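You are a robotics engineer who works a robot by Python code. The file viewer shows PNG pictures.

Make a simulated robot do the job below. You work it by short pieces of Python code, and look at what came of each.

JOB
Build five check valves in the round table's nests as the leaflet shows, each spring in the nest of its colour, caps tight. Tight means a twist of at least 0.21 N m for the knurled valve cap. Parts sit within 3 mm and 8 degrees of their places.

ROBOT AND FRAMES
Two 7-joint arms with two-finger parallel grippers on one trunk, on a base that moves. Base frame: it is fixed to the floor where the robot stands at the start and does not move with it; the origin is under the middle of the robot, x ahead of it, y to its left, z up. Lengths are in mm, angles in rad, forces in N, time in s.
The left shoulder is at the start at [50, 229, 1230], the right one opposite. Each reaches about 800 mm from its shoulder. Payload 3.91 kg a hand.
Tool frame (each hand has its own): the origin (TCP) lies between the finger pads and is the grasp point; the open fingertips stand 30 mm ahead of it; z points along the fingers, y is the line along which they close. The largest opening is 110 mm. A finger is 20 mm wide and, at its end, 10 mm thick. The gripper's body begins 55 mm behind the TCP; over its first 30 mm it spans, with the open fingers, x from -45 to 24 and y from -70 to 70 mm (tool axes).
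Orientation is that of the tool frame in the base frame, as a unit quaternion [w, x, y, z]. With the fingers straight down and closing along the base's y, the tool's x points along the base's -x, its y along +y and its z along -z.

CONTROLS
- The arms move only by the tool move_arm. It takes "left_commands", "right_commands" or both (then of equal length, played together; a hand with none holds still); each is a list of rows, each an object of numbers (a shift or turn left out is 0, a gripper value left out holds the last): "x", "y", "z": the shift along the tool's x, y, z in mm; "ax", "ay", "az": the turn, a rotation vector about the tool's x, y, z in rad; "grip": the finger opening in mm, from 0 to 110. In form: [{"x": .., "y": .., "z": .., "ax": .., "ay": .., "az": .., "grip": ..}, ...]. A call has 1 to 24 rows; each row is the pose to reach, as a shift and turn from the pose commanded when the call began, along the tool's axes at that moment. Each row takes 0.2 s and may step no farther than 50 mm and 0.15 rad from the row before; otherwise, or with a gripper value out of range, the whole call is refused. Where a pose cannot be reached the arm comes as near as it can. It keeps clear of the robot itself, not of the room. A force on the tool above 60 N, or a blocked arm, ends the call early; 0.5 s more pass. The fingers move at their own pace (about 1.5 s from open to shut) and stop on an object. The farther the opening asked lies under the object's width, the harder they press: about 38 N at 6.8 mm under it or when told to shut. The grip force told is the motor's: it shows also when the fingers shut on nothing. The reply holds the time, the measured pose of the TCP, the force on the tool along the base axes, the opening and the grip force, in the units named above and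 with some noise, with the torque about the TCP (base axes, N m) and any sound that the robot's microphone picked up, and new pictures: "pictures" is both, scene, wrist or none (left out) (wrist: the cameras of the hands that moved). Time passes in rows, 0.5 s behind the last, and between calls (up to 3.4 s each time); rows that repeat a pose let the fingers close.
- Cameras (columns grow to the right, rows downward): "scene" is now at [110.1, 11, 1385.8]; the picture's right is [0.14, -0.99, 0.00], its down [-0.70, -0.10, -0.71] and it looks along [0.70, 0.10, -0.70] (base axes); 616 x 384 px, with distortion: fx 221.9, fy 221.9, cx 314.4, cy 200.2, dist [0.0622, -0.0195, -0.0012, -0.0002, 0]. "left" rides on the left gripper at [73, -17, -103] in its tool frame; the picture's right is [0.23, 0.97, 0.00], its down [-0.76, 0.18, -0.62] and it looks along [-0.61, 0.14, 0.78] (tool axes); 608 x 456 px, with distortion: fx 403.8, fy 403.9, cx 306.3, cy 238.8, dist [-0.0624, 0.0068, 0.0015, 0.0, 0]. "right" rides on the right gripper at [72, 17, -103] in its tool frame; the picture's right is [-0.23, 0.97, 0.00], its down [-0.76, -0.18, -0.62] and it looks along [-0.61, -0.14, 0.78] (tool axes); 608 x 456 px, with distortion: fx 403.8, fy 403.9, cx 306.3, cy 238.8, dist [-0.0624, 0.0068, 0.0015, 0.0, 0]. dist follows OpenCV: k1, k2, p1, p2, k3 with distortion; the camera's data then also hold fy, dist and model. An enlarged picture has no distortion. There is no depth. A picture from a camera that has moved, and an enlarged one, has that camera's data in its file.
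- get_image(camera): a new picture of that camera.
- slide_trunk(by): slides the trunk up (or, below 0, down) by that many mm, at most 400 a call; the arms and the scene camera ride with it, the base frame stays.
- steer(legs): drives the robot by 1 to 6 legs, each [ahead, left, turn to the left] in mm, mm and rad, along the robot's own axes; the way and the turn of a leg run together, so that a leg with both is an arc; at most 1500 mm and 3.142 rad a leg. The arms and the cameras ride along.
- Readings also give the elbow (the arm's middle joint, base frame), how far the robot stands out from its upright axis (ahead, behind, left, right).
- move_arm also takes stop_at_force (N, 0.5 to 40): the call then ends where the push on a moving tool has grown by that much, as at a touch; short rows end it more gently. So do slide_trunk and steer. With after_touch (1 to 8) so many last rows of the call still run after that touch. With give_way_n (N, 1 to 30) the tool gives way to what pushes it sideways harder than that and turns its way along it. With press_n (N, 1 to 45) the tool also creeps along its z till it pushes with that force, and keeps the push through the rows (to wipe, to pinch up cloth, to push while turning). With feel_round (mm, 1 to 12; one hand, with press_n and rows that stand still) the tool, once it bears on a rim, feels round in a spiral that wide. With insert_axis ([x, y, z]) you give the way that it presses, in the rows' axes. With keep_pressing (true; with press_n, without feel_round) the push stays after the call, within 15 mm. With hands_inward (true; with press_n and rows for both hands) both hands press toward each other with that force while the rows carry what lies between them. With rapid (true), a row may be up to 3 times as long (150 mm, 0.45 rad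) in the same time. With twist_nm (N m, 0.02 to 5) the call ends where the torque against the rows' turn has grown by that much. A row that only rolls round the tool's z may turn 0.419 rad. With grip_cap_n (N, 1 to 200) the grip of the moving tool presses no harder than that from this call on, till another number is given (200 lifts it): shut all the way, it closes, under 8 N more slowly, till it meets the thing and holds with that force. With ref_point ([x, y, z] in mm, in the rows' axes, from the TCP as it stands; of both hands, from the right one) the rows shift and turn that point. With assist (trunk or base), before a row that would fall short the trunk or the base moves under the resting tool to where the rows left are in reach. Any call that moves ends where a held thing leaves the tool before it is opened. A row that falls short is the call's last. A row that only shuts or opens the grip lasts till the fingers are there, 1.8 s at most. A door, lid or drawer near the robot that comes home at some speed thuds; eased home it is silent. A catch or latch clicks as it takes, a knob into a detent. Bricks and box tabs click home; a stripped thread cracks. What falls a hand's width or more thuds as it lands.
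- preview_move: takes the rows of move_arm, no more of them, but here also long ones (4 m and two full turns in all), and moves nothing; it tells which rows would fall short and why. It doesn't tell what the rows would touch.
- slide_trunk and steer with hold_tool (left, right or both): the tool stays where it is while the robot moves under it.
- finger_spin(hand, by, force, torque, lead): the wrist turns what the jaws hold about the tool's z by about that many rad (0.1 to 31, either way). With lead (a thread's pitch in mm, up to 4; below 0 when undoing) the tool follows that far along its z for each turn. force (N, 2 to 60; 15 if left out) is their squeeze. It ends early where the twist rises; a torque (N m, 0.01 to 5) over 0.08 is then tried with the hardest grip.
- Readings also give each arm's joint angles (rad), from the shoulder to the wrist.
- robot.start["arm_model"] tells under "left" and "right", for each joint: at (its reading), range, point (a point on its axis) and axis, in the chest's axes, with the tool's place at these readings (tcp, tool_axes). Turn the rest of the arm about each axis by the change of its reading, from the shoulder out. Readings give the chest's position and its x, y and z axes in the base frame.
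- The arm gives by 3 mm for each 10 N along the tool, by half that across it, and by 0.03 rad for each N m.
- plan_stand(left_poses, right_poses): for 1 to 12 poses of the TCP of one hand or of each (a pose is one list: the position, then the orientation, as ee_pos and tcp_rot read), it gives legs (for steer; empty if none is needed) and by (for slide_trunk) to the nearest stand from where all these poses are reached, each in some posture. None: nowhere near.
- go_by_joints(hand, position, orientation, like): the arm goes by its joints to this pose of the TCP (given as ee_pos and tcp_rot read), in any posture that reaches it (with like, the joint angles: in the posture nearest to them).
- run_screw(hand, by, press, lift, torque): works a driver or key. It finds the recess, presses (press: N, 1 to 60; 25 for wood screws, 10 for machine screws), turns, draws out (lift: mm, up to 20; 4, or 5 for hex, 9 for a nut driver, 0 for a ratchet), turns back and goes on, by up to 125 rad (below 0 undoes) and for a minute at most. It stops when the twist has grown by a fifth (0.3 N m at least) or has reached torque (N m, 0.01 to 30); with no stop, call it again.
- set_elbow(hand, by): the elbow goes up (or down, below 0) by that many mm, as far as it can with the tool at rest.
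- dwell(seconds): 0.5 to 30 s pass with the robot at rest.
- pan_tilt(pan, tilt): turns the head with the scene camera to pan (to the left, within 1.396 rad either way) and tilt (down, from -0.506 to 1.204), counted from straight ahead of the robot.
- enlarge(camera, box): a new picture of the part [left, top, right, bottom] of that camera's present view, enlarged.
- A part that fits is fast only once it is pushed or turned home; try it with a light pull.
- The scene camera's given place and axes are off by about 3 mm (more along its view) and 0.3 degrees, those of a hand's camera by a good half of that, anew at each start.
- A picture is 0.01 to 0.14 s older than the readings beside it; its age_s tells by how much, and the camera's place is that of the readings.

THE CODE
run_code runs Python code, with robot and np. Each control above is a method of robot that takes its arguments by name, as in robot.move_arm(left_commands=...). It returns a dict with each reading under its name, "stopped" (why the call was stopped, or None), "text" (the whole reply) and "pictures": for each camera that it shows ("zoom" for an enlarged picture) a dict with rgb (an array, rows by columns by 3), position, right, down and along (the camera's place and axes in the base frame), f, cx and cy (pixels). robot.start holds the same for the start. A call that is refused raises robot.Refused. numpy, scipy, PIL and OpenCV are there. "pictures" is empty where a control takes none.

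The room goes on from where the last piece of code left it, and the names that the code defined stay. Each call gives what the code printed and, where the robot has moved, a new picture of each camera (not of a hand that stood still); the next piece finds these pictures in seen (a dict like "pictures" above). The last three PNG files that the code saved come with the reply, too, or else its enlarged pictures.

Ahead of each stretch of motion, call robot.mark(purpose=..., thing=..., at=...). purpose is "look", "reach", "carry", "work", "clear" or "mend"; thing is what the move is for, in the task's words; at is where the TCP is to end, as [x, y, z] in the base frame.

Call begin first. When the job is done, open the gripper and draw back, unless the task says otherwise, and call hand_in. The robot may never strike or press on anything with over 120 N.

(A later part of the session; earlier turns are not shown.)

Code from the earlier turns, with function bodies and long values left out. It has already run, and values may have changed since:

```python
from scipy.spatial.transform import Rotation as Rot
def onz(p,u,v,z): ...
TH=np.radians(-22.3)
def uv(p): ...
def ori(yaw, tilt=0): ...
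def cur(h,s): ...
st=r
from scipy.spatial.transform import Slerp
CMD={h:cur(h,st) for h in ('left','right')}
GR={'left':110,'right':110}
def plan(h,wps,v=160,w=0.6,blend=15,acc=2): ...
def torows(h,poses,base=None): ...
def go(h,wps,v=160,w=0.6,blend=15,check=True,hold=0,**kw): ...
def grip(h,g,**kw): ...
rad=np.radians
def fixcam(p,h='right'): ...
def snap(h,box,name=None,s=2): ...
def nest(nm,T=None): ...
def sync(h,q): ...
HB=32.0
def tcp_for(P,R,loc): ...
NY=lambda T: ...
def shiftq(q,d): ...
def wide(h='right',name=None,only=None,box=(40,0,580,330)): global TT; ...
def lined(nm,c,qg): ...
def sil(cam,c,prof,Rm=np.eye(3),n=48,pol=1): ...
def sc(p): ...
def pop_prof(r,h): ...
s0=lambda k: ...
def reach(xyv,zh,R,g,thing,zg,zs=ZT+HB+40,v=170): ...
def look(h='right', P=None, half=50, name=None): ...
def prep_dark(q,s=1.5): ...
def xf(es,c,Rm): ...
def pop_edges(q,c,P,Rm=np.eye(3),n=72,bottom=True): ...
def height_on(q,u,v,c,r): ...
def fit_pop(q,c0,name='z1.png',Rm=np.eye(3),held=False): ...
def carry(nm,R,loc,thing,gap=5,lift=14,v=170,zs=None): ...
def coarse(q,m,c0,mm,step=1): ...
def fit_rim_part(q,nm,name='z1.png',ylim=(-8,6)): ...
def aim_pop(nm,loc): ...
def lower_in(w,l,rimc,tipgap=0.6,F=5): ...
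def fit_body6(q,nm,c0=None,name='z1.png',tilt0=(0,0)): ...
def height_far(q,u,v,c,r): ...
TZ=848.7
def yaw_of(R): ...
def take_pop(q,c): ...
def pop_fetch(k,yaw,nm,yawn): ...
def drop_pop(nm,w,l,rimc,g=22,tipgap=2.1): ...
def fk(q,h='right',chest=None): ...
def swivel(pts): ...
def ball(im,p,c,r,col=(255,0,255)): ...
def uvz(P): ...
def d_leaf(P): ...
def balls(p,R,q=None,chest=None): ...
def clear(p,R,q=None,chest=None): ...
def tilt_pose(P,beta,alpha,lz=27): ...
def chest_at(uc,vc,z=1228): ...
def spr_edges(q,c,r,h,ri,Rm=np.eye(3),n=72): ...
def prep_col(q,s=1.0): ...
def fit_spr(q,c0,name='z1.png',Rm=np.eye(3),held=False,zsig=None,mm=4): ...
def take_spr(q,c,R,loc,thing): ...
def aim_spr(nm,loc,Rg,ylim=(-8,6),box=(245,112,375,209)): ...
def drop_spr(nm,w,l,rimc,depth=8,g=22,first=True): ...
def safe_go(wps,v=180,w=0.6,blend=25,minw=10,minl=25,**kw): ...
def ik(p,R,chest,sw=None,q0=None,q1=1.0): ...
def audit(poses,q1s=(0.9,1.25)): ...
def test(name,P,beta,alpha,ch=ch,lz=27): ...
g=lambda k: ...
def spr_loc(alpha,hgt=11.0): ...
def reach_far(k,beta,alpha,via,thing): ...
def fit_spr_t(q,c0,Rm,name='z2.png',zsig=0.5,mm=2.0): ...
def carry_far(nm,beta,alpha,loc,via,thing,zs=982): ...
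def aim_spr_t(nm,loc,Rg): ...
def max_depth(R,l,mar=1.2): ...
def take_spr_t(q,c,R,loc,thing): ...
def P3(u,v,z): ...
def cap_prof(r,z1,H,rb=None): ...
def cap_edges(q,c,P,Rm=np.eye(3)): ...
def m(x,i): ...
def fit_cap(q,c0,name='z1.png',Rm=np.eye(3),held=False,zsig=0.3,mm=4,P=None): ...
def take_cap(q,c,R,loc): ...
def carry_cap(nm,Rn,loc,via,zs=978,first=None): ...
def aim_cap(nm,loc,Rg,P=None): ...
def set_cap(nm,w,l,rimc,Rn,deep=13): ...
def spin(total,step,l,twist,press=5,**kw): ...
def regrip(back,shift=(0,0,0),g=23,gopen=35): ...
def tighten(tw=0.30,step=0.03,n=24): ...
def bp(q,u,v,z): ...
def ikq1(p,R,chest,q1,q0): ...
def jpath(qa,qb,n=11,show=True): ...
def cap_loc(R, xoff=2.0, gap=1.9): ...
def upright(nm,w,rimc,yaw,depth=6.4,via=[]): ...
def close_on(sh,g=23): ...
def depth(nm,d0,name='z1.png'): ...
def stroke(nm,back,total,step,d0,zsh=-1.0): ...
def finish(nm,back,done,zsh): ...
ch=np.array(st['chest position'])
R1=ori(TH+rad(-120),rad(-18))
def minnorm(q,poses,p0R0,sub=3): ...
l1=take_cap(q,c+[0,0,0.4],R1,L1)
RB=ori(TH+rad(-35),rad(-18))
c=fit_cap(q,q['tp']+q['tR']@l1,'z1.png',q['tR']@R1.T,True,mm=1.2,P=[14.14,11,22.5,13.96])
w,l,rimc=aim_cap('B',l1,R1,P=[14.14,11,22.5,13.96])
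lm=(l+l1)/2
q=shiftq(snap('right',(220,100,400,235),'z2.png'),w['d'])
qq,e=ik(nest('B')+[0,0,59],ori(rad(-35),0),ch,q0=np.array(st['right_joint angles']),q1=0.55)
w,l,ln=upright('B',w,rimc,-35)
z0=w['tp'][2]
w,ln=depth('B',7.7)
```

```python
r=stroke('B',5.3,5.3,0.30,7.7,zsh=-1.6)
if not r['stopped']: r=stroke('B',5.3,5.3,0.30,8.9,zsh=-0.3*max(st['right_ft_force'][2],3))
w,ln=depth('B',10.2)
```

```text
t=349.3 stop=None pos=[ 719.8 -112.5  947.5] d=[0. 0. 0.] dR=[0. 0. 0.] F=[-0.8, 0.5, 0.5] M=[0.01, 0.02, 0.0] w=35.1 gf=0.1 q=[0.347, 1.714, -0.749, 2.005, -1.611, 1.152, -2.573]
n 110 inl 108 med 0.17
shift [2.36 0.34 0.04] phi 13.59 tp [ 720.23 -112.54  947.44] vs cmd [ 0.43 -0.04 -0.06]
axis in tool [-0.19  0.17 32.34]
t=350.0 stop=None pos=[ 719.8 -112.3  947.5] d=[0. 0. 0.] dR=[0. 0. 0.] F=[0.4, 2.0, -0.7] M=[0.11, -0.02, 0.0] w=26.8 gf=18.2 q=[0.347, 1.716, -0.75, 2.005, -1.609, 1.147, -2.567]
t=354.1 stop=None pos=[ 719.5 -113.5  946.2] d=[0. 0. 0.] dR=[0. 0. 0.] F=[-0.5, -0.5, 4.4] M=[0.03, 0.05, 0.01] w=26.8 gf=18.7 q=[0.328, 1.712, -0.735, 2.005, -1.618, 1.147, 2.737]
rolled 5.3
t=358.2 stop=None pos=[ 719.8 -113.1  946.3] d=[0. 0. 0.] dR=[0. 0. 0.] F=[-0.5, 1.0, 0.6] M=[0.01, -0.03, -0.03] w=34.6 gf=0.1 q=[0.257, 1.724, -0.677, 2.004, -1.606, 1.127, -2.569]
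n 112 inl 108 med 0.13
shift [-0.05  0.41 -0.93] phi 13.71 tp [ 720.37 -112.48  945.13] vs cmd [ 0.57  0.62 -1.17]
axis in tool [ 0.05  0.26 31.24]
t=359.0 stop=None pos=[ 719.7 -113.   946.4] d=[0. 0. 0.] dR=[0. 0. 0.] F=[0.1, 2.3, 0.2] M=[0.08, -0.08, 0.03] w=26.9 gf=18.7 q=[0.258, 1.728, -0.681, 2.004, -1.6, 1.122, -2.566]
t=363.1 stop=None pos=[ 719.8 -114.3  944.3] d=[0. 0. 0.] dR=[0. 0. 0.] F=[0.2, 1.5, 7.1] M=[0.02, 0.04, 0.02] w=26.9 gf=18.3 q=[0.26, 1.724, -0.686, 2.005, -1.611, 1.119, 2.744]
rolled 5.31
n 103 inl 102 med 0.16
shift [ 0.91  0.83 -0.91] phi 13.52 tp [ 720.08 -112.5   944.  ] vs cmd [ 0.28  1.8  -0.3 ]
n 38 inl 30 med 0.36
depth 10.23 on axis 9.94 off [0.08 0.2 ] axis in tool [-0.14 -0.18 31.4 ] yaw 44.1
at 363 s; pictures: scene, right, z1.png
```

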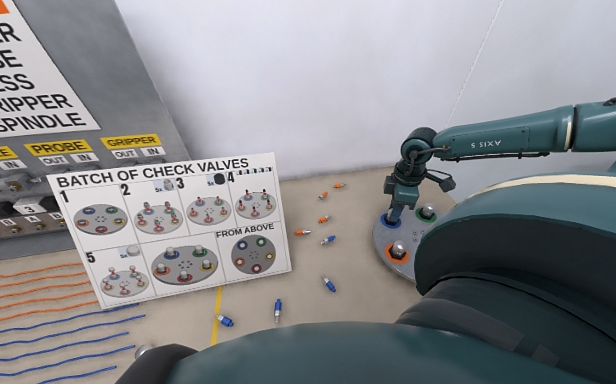

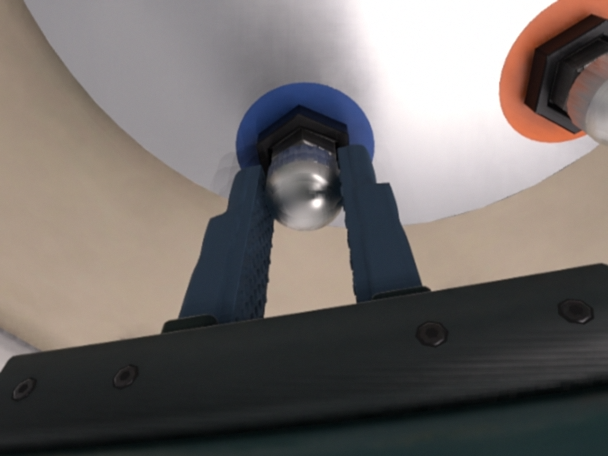

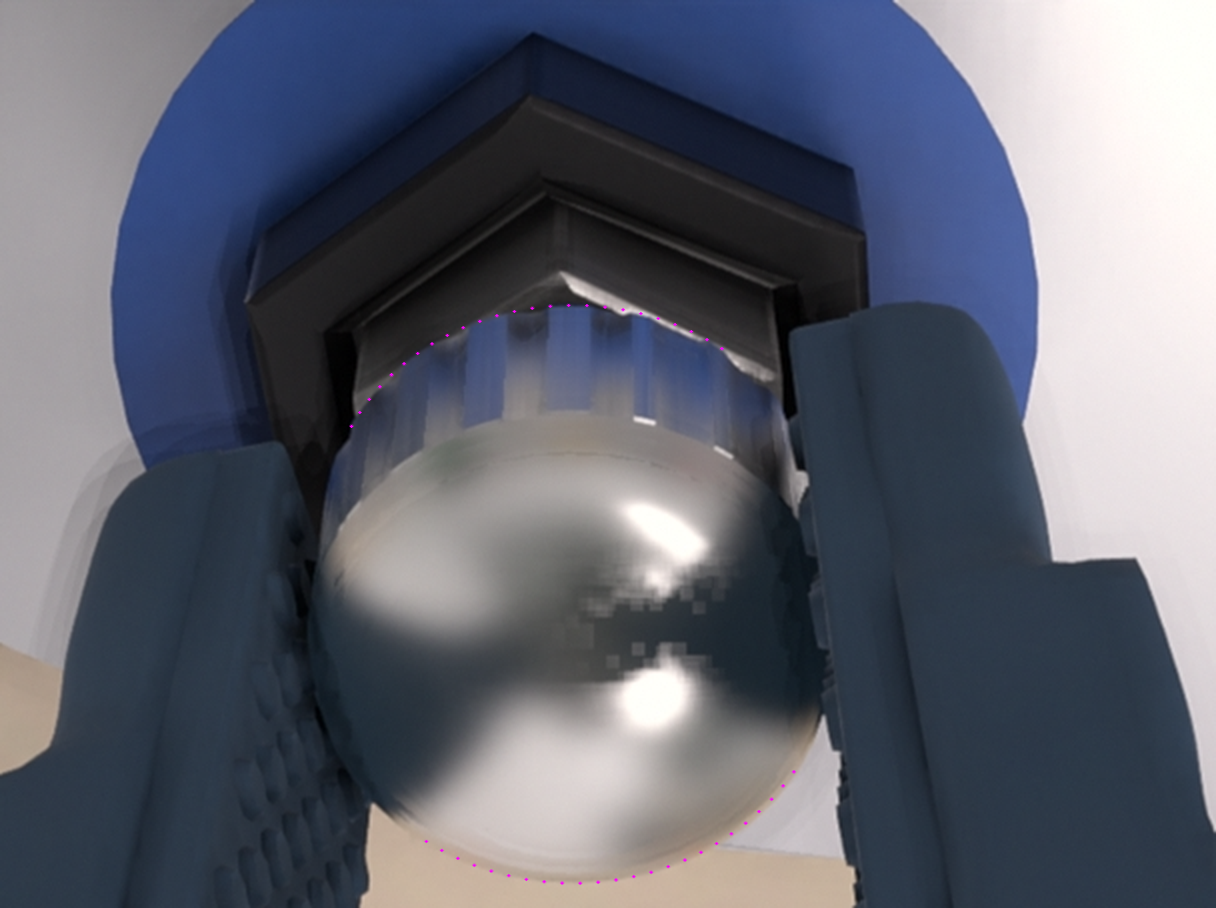

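```python
r=finish('B',5.45,15.5,-3.0)
w,ln=depth('B',11.0)
```

```text
t=367.4 stop=None pos=[ 719.6 -114.5  944.6] d=[0. 0. 0.] dR=[0. 0. 0.] F=[0.2, 0.6, -0.1] M=[0.01, 0.02, -0.02] w=34.7 gf=0.1 q=[0.206, 1.733, -0.639, 2.005, -1.604, 1.112, -2.714]
n 99 inl 96 med 0.14
shift [ 0.03  0.39 -0.37] phi 13.63 tp [ 720.11 -112.47  944.34] vs cmd [ 0.51  2.03 -0.26]
axis in tool [-0.29  0.18 31.75]
t=368.1 stop=None pos=[ 719.7 -114.3  944.7] d=[0. 0. 0.] dR=[0. 0. 0.] F=[-1.1, 1.7, 0.2] M=[0.04, 0.05, 0.03] w=27.3 gf=21.9 q=[0.208, 1.731, -0.639, 2.004, -1.602, 1.115, -2.709]
t=371.4 stop=None pos=[ 720.1 -114.4  943.9] d=[0. 0. 0.] dR=[0. 0. 0.] F=[-0.1, 2.0, 3.9] M=[0.03, 0.03, 0.06] w=27.3 gf=22.2 q=[0.215, 1.73, -0.648, 2.002, -1.604, 1.11, 0.639]
rolled 3.35
t=376.1 stop=stopped in row 16 (right hand): the torque grew by the amount asked; the commanded pose is now the measured one pos=[ 719.9 -112.9  943.1] d=[0. 0. 0.] dR=[0. 0. 0.] F=[0.8, 0.4, -0.3] M=[0.02, -0.01, 0.0] w=26.7 gf=20.5 q=[0.213, 1.726, -0.646, 2.004, -1.614, 1.115, 1.229]
turned 0.581 M0 0.06 []
n 86 inl 79 med 0.14
shift [ 0.27 -0.52 -0.89] phi 13.46 tp [ 720.78 -113.17  942.93] vs cmd [ 0.88 -0.27 -0.17]
n 38 inl 29 med 0.59
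depth 10.92 on axis 10.16 off [-0.37  0.31] axis in tool [-0.72 -0.16 31.12] yaw 131.2
at 376 s; pictures: scene, right, z1.png
```

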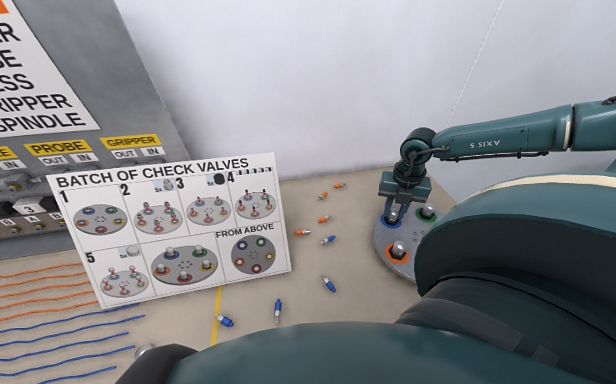

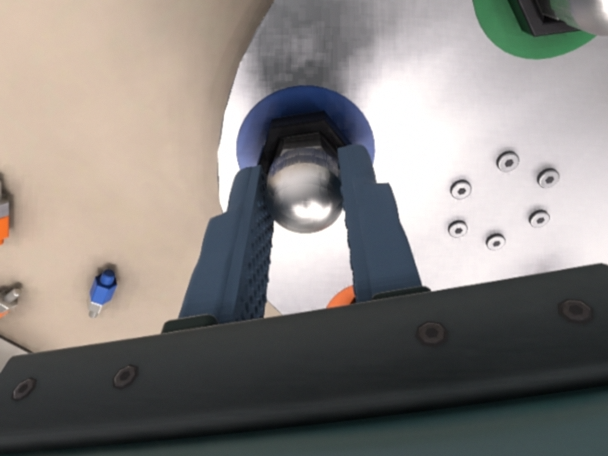

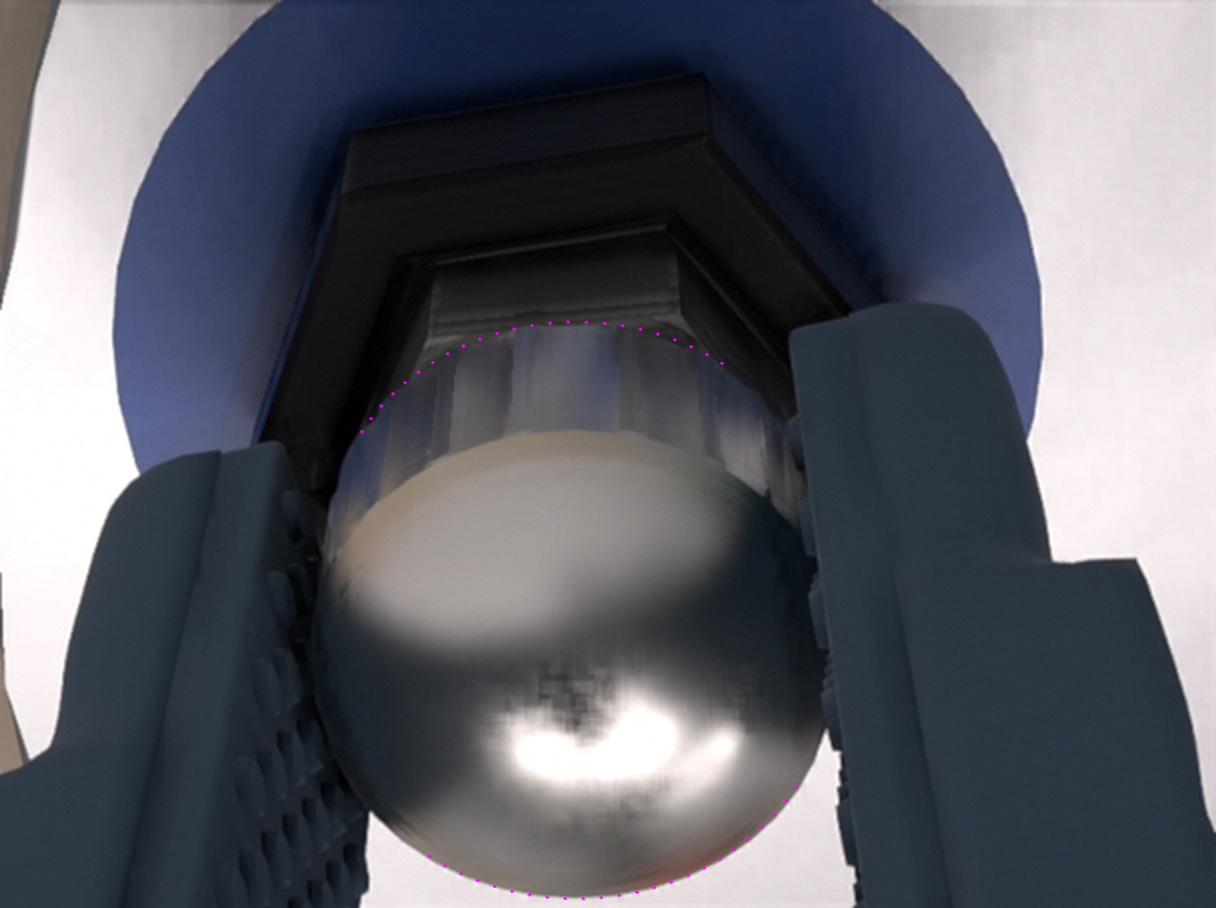

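```python
ch=np.array(st['chest position']); c5=np.array([774.0,509.5,TZ]); print(uv(c5), st['right_elbow'], uv(nest('R')))
for b_ in (40,0,-40,-80,-120):
    p_,R_=tilt_pose(c5+[0,0,6],b_,0,27)
    for q1 in (1.0,1.3,1.6):
        qq,e=ikq1(p_,R_,ch,q1,np.array([1.2,-0.3,-1.2,1.3,-1.9,1.4,-1.0-rad(b_)])); print(b_,qq,round(e,1),np.round(clear(p_,R_,qq,ch)))
sync('right',w); p,R=CMD['right']; GR['right']=36
R5=ori(TH+rad(-70),0); hov=np.r_[c5[:2],TZ+64]
wps=[(p+[0,0,44],None,36,90),(P3(150,460,987),ori(TH+rad(-165),0)),(P3(85,650,975),ori(TH+rad(-120),0)),(P3(50,850,945),ori(TH+rad(-75),0)),(hov,R5,None,70)]
poses=plan('right',wps,200,0.65,40); GR['right']=23; low=np.r_[c5[:2],TZ+33]
o=minnorm(np.array(st['right_joint angles']),poses+[(low,R5,36)],CMD['right']); print(len(poses)); print(o[::2].round(2)); print(o[-1])
print(robot.preview_move(right_commands=torows('right',poses[::2]+[(hov,R5,36),(low,R5,36)]))['text'])
```

```text
[ 48.89 869.05] [458.9, -190.9, 1266.1] [ 68.51 219.77]
40 [ 1.   -0.27 -1.42  1.16 -2.2   1.62 -2.07] 0.0 [394.  68.]
40 [ 1.3  -0.28 -1.79  1.16 -1.76  1.34 -1.95] 0.0 [365.  68.]
40 [ 1.6  -0.41 -2.17  1.16 -1.27  1.03 -1.97] 0.0 [379.  68.]
0 [ 1.   -0.27 -1.42  1.16 -2.2   1.62 -1.37] 0.0 [394.  98.]
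0 [ 1.3  -0.28 -1.79  1.16 -1.76  1.34 -1.25] 0.0 [365.  98.]
0 [ 1.6  -0.41 -2.17  1.16 -1.27  1.03 -1.27] 0.0 [379.  98.]
-40 [ 1.   -0.27 -1.42  1.16 -2.2   1.62 -0.67] 0.0 [394.  68.]
-40 [ 1.3  -0.28 -1.79  1.16 -1.76  1.34 -0.56] 0.0 [365.  68.]
-40 [ 1.6  -0.41 -2.17  1.16 -1.27  1.03 -0.57] 0.0 [379.  68.]
-80 [ 1.   -0.27 -1.42  1.16 -2.2   1.62  0.02] 0.0 [394.  70.]
-80 [ 1.3  -0.28 -1.79  1.16 -1.76  1.34  0.14] 0.0 [365.  70.]
-80 [ 1.6  -0.41 -2.17  1.16 -1.27  1.03  0.12] 0.0 [379.  70.]
-120 [ 1.   -0.27 -1.42  1.16 -2.2   1.62  0.72] 0.0 [394.  74.]
-120 [ 1.3  -0.28 -1.79  1.16 -1.76  1.34  0.84] 0.0 [365.  74.]
-120 [ 1.6  -0.41 -2.17  1.16 -1.27  1.03  0.82] 0.0 [379.  74.]
24
[[  0.23   1.74  -0.63   2.01  -1.59   1.13   1.22 194.25 214.88]
 [  0.26   1.79  -0.59   2.06  -1.53   1.19   1.24 198.45 207.43]
 [  0.25   1.63  -0.46   2.21  -1.65   1.37   1.22 216.53 166.47]
 [  0.38   1.28  -0.47   2.33  -1.82   1.71   1.2  243.43 108.05]
 [  0.56   0.99  -0.64   2.37  -1.92   1.92   1.15 272.75  64.66]
 [  0.69   0.74  -0.82   2.34  -2.     2.02   1.08 301.69  45.66]
 [  0.79   0.52  -0.98   2.25  -2.05   2.05   0.96 334.34  71.17]
 [  0.87   0.33  -1.11   2.1   -2.09   2.03   0.79 335.97  83.61]
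 [  0.95   0.15  -1.21   1.89  -2.12   1.96   0.56 337.92  89.86]
 [  1.02  -0.03  -1.29   1.64  -2.13   1.86   0.29 349.54  89.  ]
 [  1.07  -0.19  -1.34   1.39  -2.12   1.77   0.02 368.25  93.91]
 [  1.06  -0.26  -1.39   1.25  -2.14   1.69  -0.09 382.06  83.13]
 [  1.01  -0.27  -1.43   1.16  -2.18   1.61  -0.14 391.68  66.23]]
[  1.01  -0.27  -1.43   1.16  -2.18   1.61  -0.14 391.68  66.23]
every row is in reach
at 376 s; pictures: scene
```

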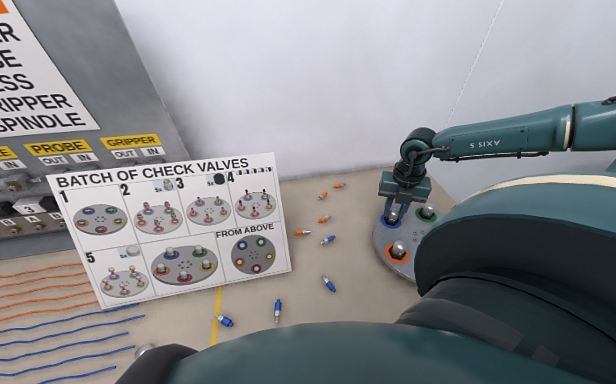

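```python
wps=[(p+[0,0,44],None,36,90),(P3(175,400,984),ori(TH+rad(-178),0)),(P3(115,540,950),ori(TH+rad(-145),0)),(P3(52,845,932),ori(TH+rad(-75),0)),(hov,R5,None,80)]
GR['right']=36; poses=plan('right',wps,210,0.65,40); GR['right']=23
o=minnorm(np.array(st['right_joint angles']),poses,CMD['right']); print(len(poses),o[:,5].max(),o[:,3].max(),o[:,7:].min(0)); assert o[:,8].min()>35
tx=robot.preview_move(right_commands=torows('right',poses[:24]))['text']; print(tx); assert 'every row' in tx
robot.mark(purpose='clear',thing='capped blue valve',at=list(p+[0,0,44]))
r=grip('right',36); CMD['right']=(p,R)
robot.mark(purpose='reach',thing='last valve cap',at=list(low))
r=go('right',wps,v=210,w=0.65,blend=40)
print(clear(*cur('right',r),np.array(r['right_joint angles']),np.array(r['chest position'])), r['right_elbow'])
q=look(P=c5+[0,0,10],half=70); c=fit_cap(q,c5,'z1.png',mm=6); print(c,uv(c),q['tR'].T@(c-q['tp']))
```

```text
24 1.9874044102104003 2.3656041881726075 [194.25  34.65]
Traceback (most recent call last):
  File "code134", line 3, in <module>
    o=minnorm(np.array(st['right_joint angles']),poses,CMD['right']); print(len(poses),o[:,5].max(),o[:,3].max(),o[:,7:].min(0)); assert o[:,8].min()>35
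                                                                                                                                         ^^^^^^^^^^^^^^^
AssertionError
at 376 s; pictures: none, as the robot has not moved
```

```python
wps=[(p+[0,0,44],None,36,90),(P3(172,400,984),ori(TH+rad(-178),0)),(P3(105,540,952),ori(TH+rad(-145),0)),(P3(52,845,932),ori(TH+rad(-75),0)),(hov,R5,None,80)]
GR['right']=36; poses=plan('right',wps,210,0.65,40); GR['right']=23
o=minnorm(np.array(st['right_joint angles']),poses,CMD['right']); print(len(poses),o[:,5].max(),o[:,3].max(),o[:,7:].min(0)); assert o[:,8].min()>35
tx=robot.preview_move(right_commands=torows('right',poses[:24]))['text']; print(tx); assert 'every row' in tx
robot.mark(purpose='clear',thing='capped blue valve',at=list(p+[0,0,44]))
r=grip('right',36); CMD['right']=(p,R)
robot.mark(purpose='reach',thing='last valve cap',at=list(low))
r=go('right',wps,v=210,w=0.65,blend=40)
print(clear(*cur('right',r),np.array(r['right_joint angles']),np.array(r['chest position'])), r['right_elbow'])
q=look(P=c5+[0,0,10],half=70); c=fit_cap(q,c5,'z1.png',mm=6); print(c,uv(c),q['tR'].T@(c-q['tp']))
```

```text
24 1.997800308217046 2.3882891005150237 [194.25  43.01]
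every row is in reach
t=376.7 stop=None pos=[ 719.8 -113.   943. ] d=[-0.98  0.17  0.07] dR=[-1.48 -1.95  0.67] F=[-0.3, -0.3, 0.6] M=[0.02, -0.03, 0.01] w=35.9 gf=0.0 q=[0.213, 1.726, -0.646, 2.004, -1.614, 1.115, 1.229]
t=382.0 stop=None pos=[770.3 510.4 911.9] d=[-3.7  0.9 -0.8] dR=[-2.77  2.88  3.37] F=[-0.7, 0.6, -0.8] M=[-0.01, -0.01, 0.01] w=35.9 gf=0.1 q=[1.182, -0.26, -1.552, 1.22, -1.963, 1.557, -0.054]
(np.float64(369.7072705683559), np.float64(83.15410334137813)) [730.2, 214.0, 1116.3]
n 78 inl 69 med 0.37
[778.44 513.33 849.16] [ 51.55 874.27] [ 4.06  6.13 63.18]
at 382 s; pictures: scene, right, z1.png
```

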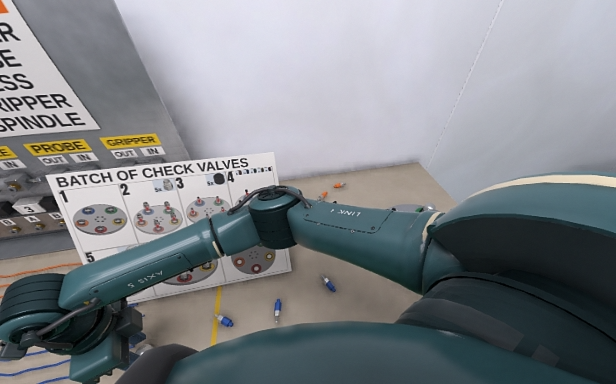

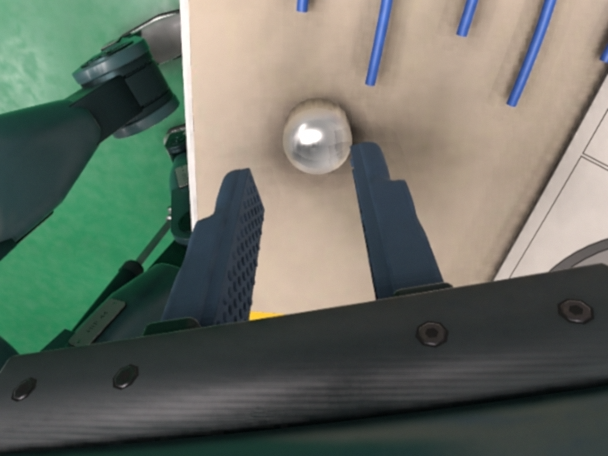

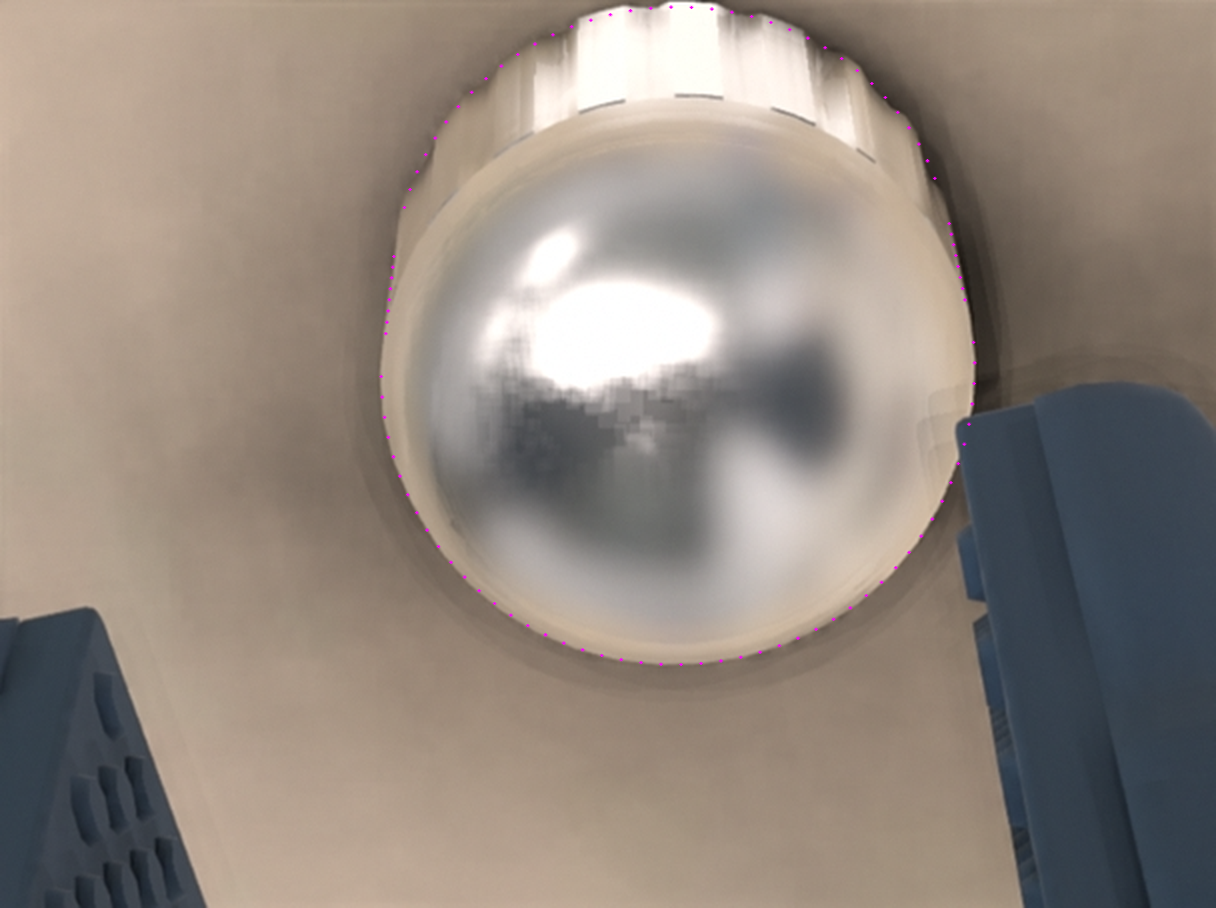

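```python
full=fixcam(dict(robot.get_image(camera='right')['pictures']['right']),'right')
for px in ((371,85),(303,11)):
    h_=q['tR'].T@(onz(full,*px,TZ+2)-c); print(h_); assert h_[0]>16
l5=take_cap(q,c,R5,np.array([0,-0.12,33.5]))
```

```text
[14.55 23.86 -1.65]
Traceback (most recent call last):
  File "code136", line 3, in <module>
    h_=q['tR'].T@(onz(full,*px,TZ+2)-c); print(h_); assert h_[0]>16
                                                           ^^^^^^^^
AssertionError
at 382 s; pictures: none, as the robot has not moved
```

```python
R5b=ori(TH+rad(-85),0)
for px in ((371,85),(303,11)):
    print(R5b.T@(onz(full,*px,TZ+2)-c))
l5=take_cap(q,c,R5b,np.array([0,-0.12,33.5]))
```

```text
[20.28 19.24 -1.54]
[46.01 -8.7  -1.54]
t=383.9 stop=None pos=[778.5 512.9 881.2] d=[-0.06 -0.39 -1.46] dR=[-0.43 -2.8   2.55] F=[0.2, 0.4, -0.2] M=[0.01, 0.03, 0.0] w=35.9 gf=0.1 q=[1.126, -0.279, -1.569, 1.134, -2.014, 1.504, 0.155]
t=384.7 stop=None pos=[778.4 513.  881.3] d=[-0.16 -0.29 -1.36] dR=[ 2.37 -3.22  5.35] F=[0.2, -0.6, 0.0] M=[0.02, 0.01, 0.02] w=27.0 gf=21.9 q=[1.126, -0.279, -1.567, 1.134, -2.014, 1.503, 0.155]
n 32 inl 28 med 0.5
in tool [ 0.39 -0.05 33.34]
at 385 s; pictures: scene, right, z3.png
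```

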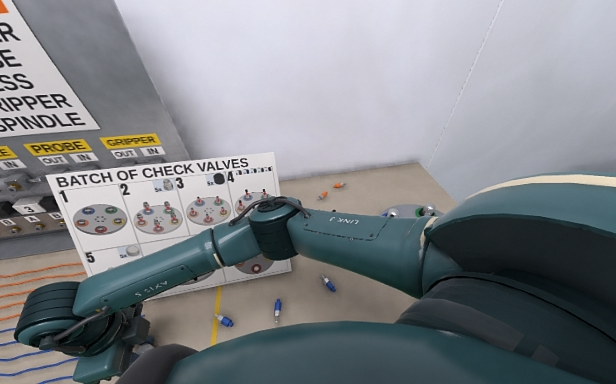

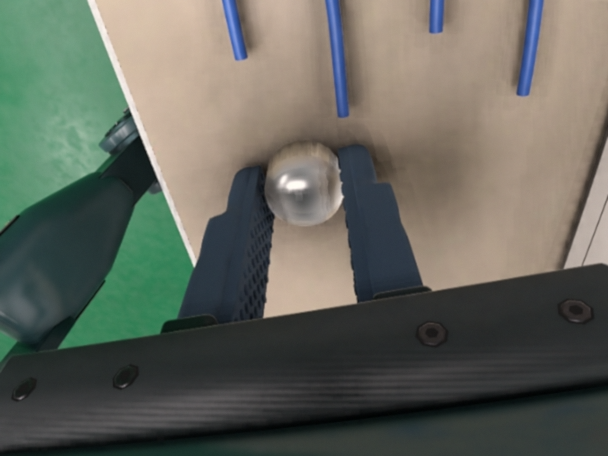

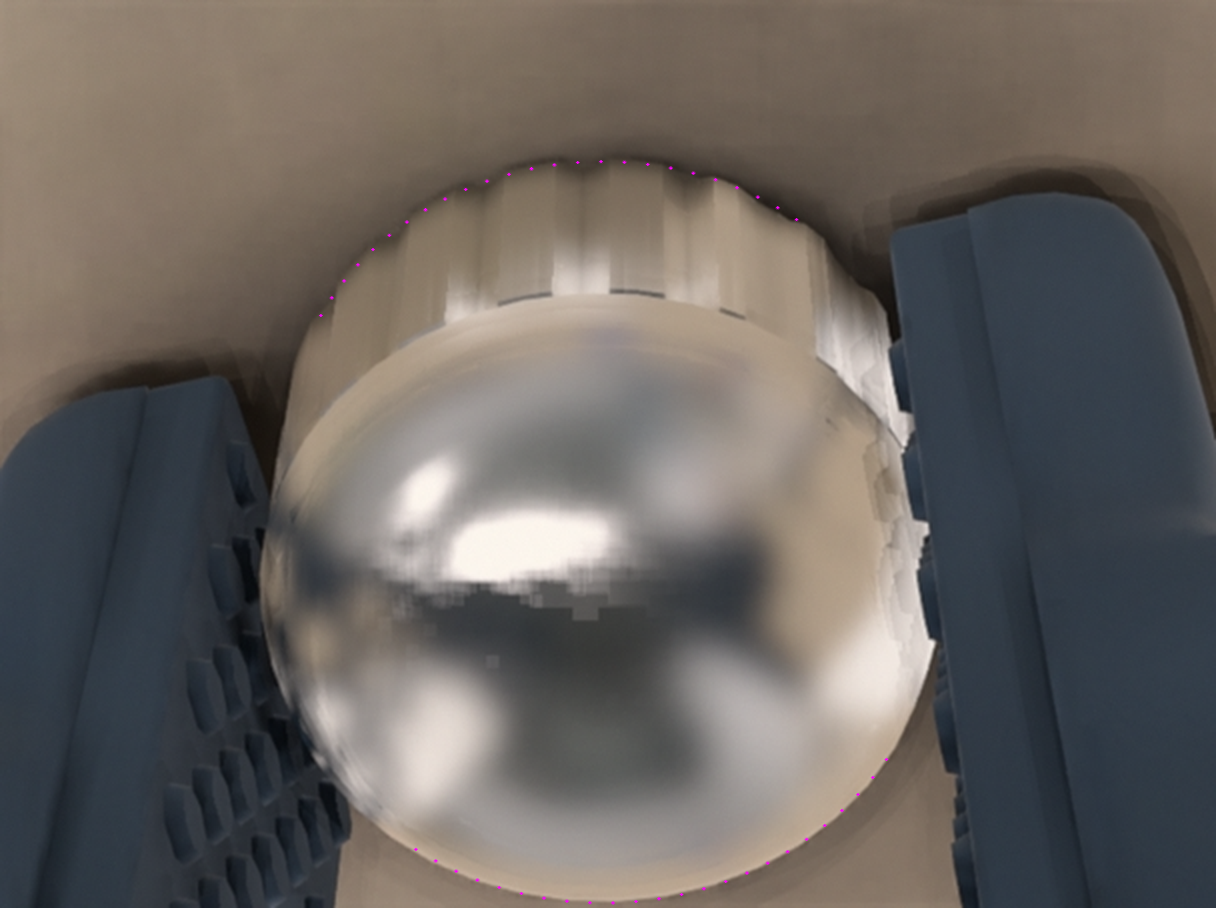

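```python
RR=ori(TH+rad(-35),0); hovR=tcp_for(nest('R')+[0,0,HB+6],RR,l5); p,R=CMD['right']
wps=[(p+[0,0,42],None,None,90),(P3(108,540,950),ori(TH+rad(-50),0)),(P3(155,400,982),ori(TH+rad(-40),0)),(P3(128,290,982),RR),(np.r_[hovR[:2],977],RR),(hovR,RR,None,50)]
poses=plan('right',wps,210,0.65,30)
o=minnorm(np.array(st['right_joint angles']),poses,CMD['right']); print(len(poses)); print(np.c_[o,[a[0] for a in poses]][::2].round(2)); print(o[-1],o[:,3].max(),o[:,5].max(),o[:,7:].min(0))
sub=[poses[int(round(i))] for i in np.linspace(0,len(poses)-1,24)]
print(robot.preview_move(right_commands=torows('right',sub))['text'])
```

```text
22
[[  1.14  -0.28  -1.55   1.15  -2.     1.52   0.16 377.93  74.86 778.56 513.29 891.4 ]
 [  1.19  -0.23  -1.51   1.26  -1.97   1.59   0.2  362.75  87.81 775.91 501.58 924.32]
 [  1.19   0.02  -1.52   1.61  -1.95   1.63   0.15 323.06  75.74 759.74 430.03 931.04]
 [  1.2    0.27  -1.53   1.91  -1.93   1.63   0.05 297.67  63.7  741.8  350.66 937.12]
 [  1.21   0.55  -1.54   2.15  -1.91   1.61  -0.13 291.38  53.23 723.86 271.28 943.21]
 [  1.22   0.85  -1.54   2.33  -1.9    1.56  -0.39 310.08  45.54 706.47 191.9  949.77]
 [  1.25   1.18  -1.52   2.41  -1.84   1.5   -0.72 319.2   80.66 699.23 112.36 965.26]
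 [  1.27   1.49  -1.5    2.41  -1.75   1.44  -1.12 300.64 124.55 689.39  34.25 980.67]
 [  1.25   1.82  -1.53   2.44  -1.73   1.34  -1.48 318.36 201.27 644.61 -32.73 982.  ]
 [  1.22   2.14  -1.61   2.47  -1.72   1.21  -1.8  359.7  278.26 581.05 -80.6  979.15]
 [  1.2    2.28  -1.7    2.46  -1.75   1.12  -1.94 385.13 313.   546.03 -98.97 967.  ]]
[  1.2    2.27  -1.72   2.45  -1.76   1.11  -1.93 385.13 312.01] 2.4659840687031895 1.6330713747760592 [291.38  45.54]
every row is in reach
at 385 s; pictures: scene
```

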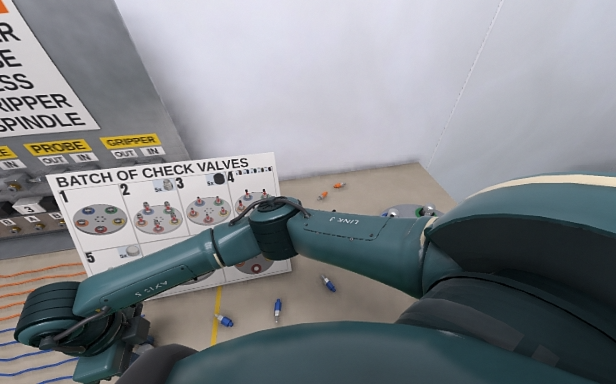

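```python
robot.mark(purpose='carry',thing='valve cap onto the red valve',at=list(hovR-[0,0,12]))
r=go('right',wps,v=210,w=0.65,blend=30)
w,l,rimc=aim_cap('R',l5,R5b)
```

```text
t=389.5 stop=None pos=[ 545.2 -100.1  959.2] d=[-0.83 -1.13 -2.94] dR=[ 2.55 -3.67  1.22] F=[0.5, -0.3, -0.4] M=[0.01, 0.01, 0.0] w=27.0 gf=22.0 q=[1.161, 2.26, -1.726, 2.445, -1.773, 1.068, -1.925]
n 162 inl 151 med 0.23
shift [-0.08  0.85 -0.43] phi 13.6 tp [545.13 -99.62 958.57] vs cmd [-0.9  -0.65 -3.58]
n 23 inl 23 med 0.04
n 37 inl 32 med 0.48
body-nest [-0.36  0.22 32.  ] 0.2 in tool [ 0.42 -0.34 33.51] err [ 0.6   0.75 -2.25]
at 389 s; pictures: scene, right, z1.png, z2.png
```

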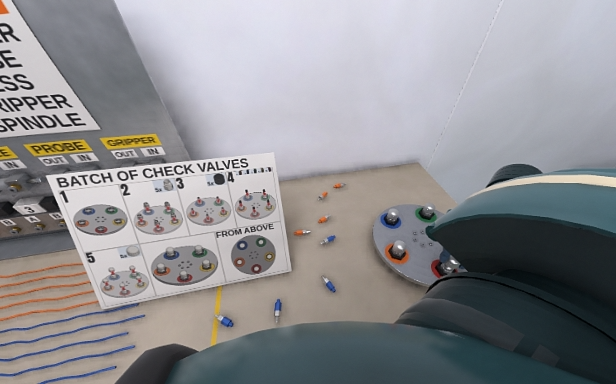

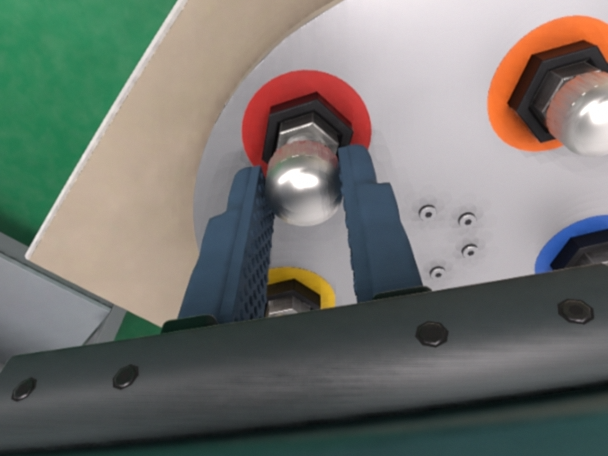

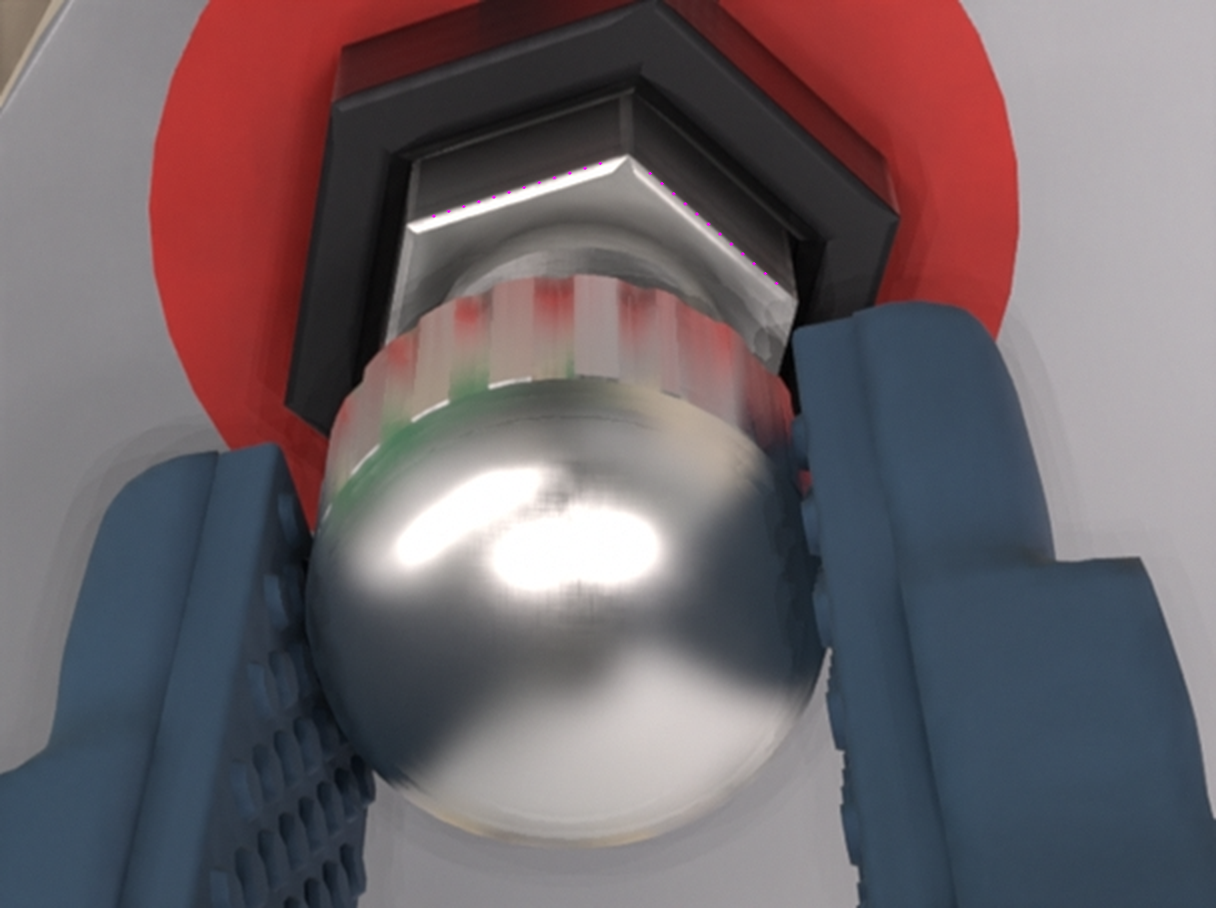

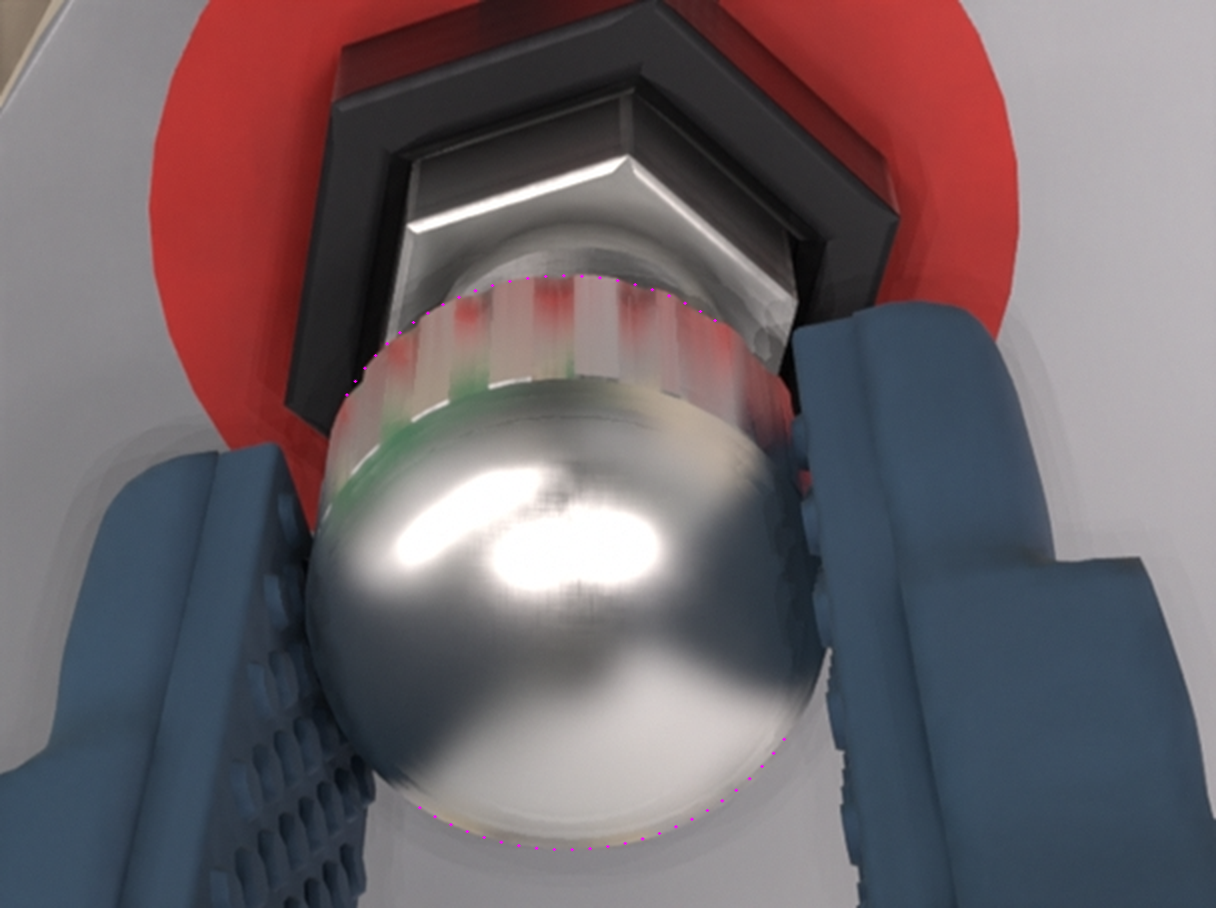

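```python
lm=np.array([0.4,-0.18,33.4])
CMD['right']=(w['tp'].copy(),Slerp([0,1],Rot.from_matrix([CMD['right'][1],w['tR']]))(0.5).as_matrix()); e=tcp_for(rimc,RR,lm)
r=go('right',[(e+[0,0,1.6],RR,None,4),(e-[0,0,13],None,None,10)],blend=0,stop_at_force=5)
w=wide(); err=rimc-(w['tp']+w['tR']@lm); print('cap below rim',err)
q=shiftq(snap('right',(220,100,400,235),'z1.png'),w['d']); print(st["right joints allow a turn about the tool's z of"])
```

```text
t=391.6 stop=stopped in row 8 (right hand): the force on the tool changed by as much as was asked; the commanded pose now lies on the row's line, as far along as the tool got pos=[ 546.5 -100.   949.6] d=[0. 0. 0.] dR=[0. 0. 0.] F=[0.9, -0.6, -0.4] M=[-0.01, 0.0, 0.02] w=27.0 gf=21.8 q=[1.155, 2.234, -1.754, 2.433, -1.805, 1.044, -1.904]
n 147 inl 138 med 0.14
shift [ 0.66 -0.31  0.22] phi 13.65 tp [546.61 -99.43 949.92] vs cmd [0.11 0.57 0.32]
cap below rim [-0.93  0.48  6.28]
[5.061, -1.047]
at 392 s; pictures: scene, right, z1.png
```

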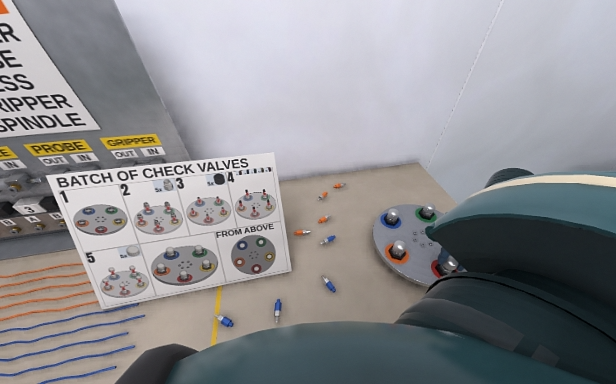

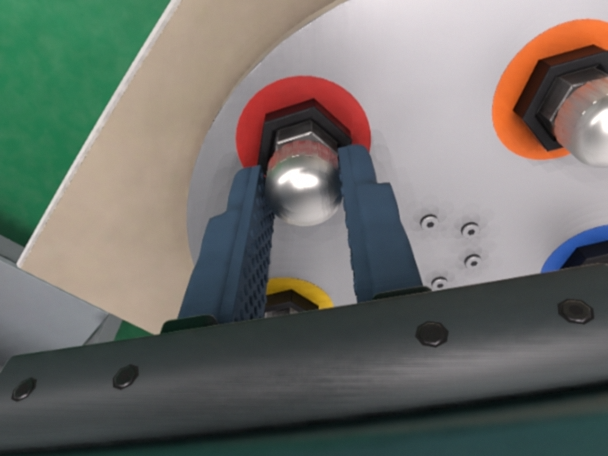

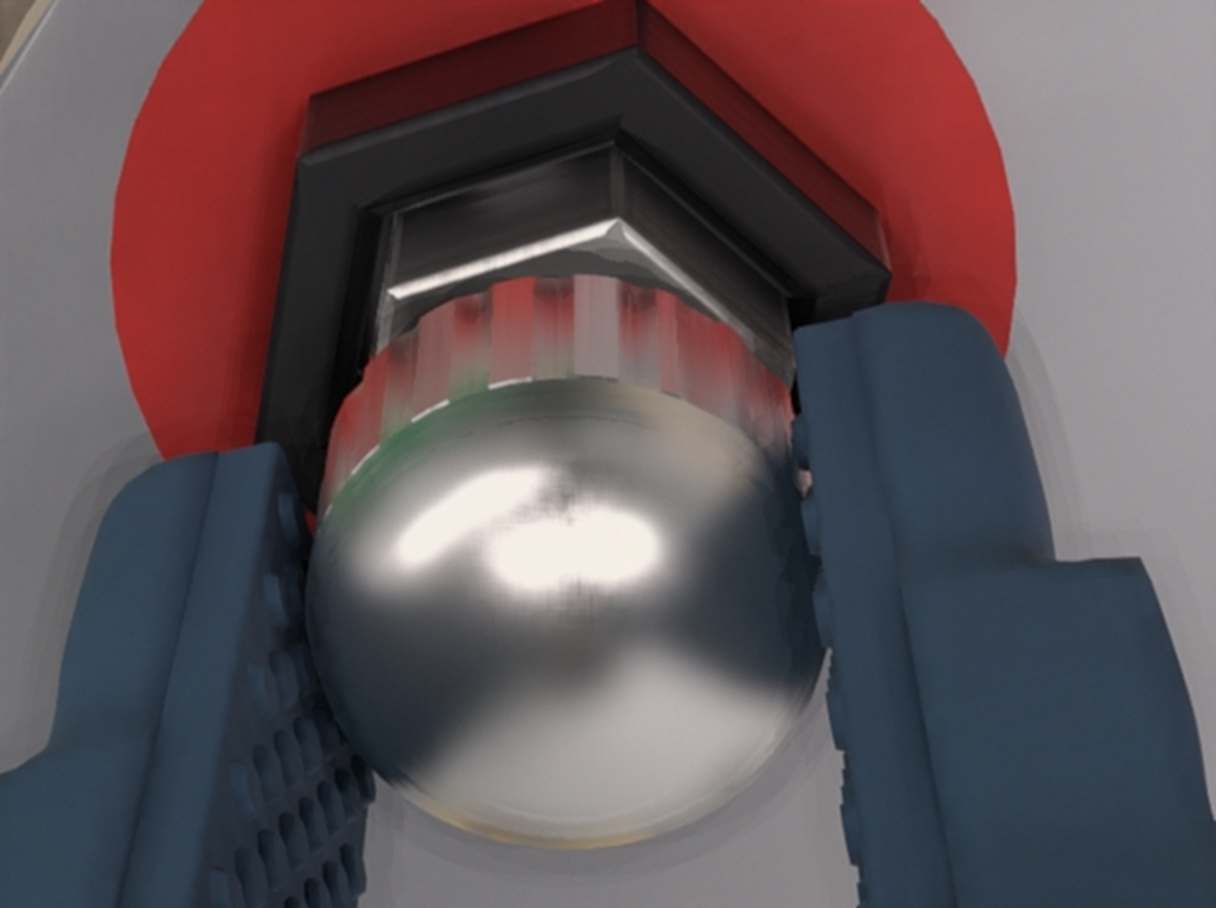

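```python
robot.mark(purpose='work',thing='screw the cap onto the red valve',at=list(nest('R')+[0,0,54]))
z0=w['tp'][2]
r=spin(4.7,0.225,lm,0.12)
w,ln=depth('R',7.6); print('sank',z0-w['tp'][2])
```

```text
t=396.4 stop=None pos=[545.3 -98.5 949.4] d=[0. 0. 0.] dR=[0. 0. 0.] F=[-2.9, -1.4, 3.2] M=[0.0, 0.13, 0.04] w=26.6 gf=20.1 q=[1.381, 2.264, -1.874, 2.433, -1.841, 1.192, 2.763]
rolled 4.67
n 156 inl 155 med 0.21
shift [-0.49  0.96 -1.84] phi 13.49 tp [545.62 -98.79 948.44] vs cmd [ 0.32 -0.29 -0.96]
n 36 inl 30 med 0.47
depth 7.3 on axis 6.93 off [0.18 0.13] axis in tool [-0.19 -0.12 33.24] yaw 33.2
sank 1.4764576436768948
at 396 s; pictures: scene, right, z1.png
```

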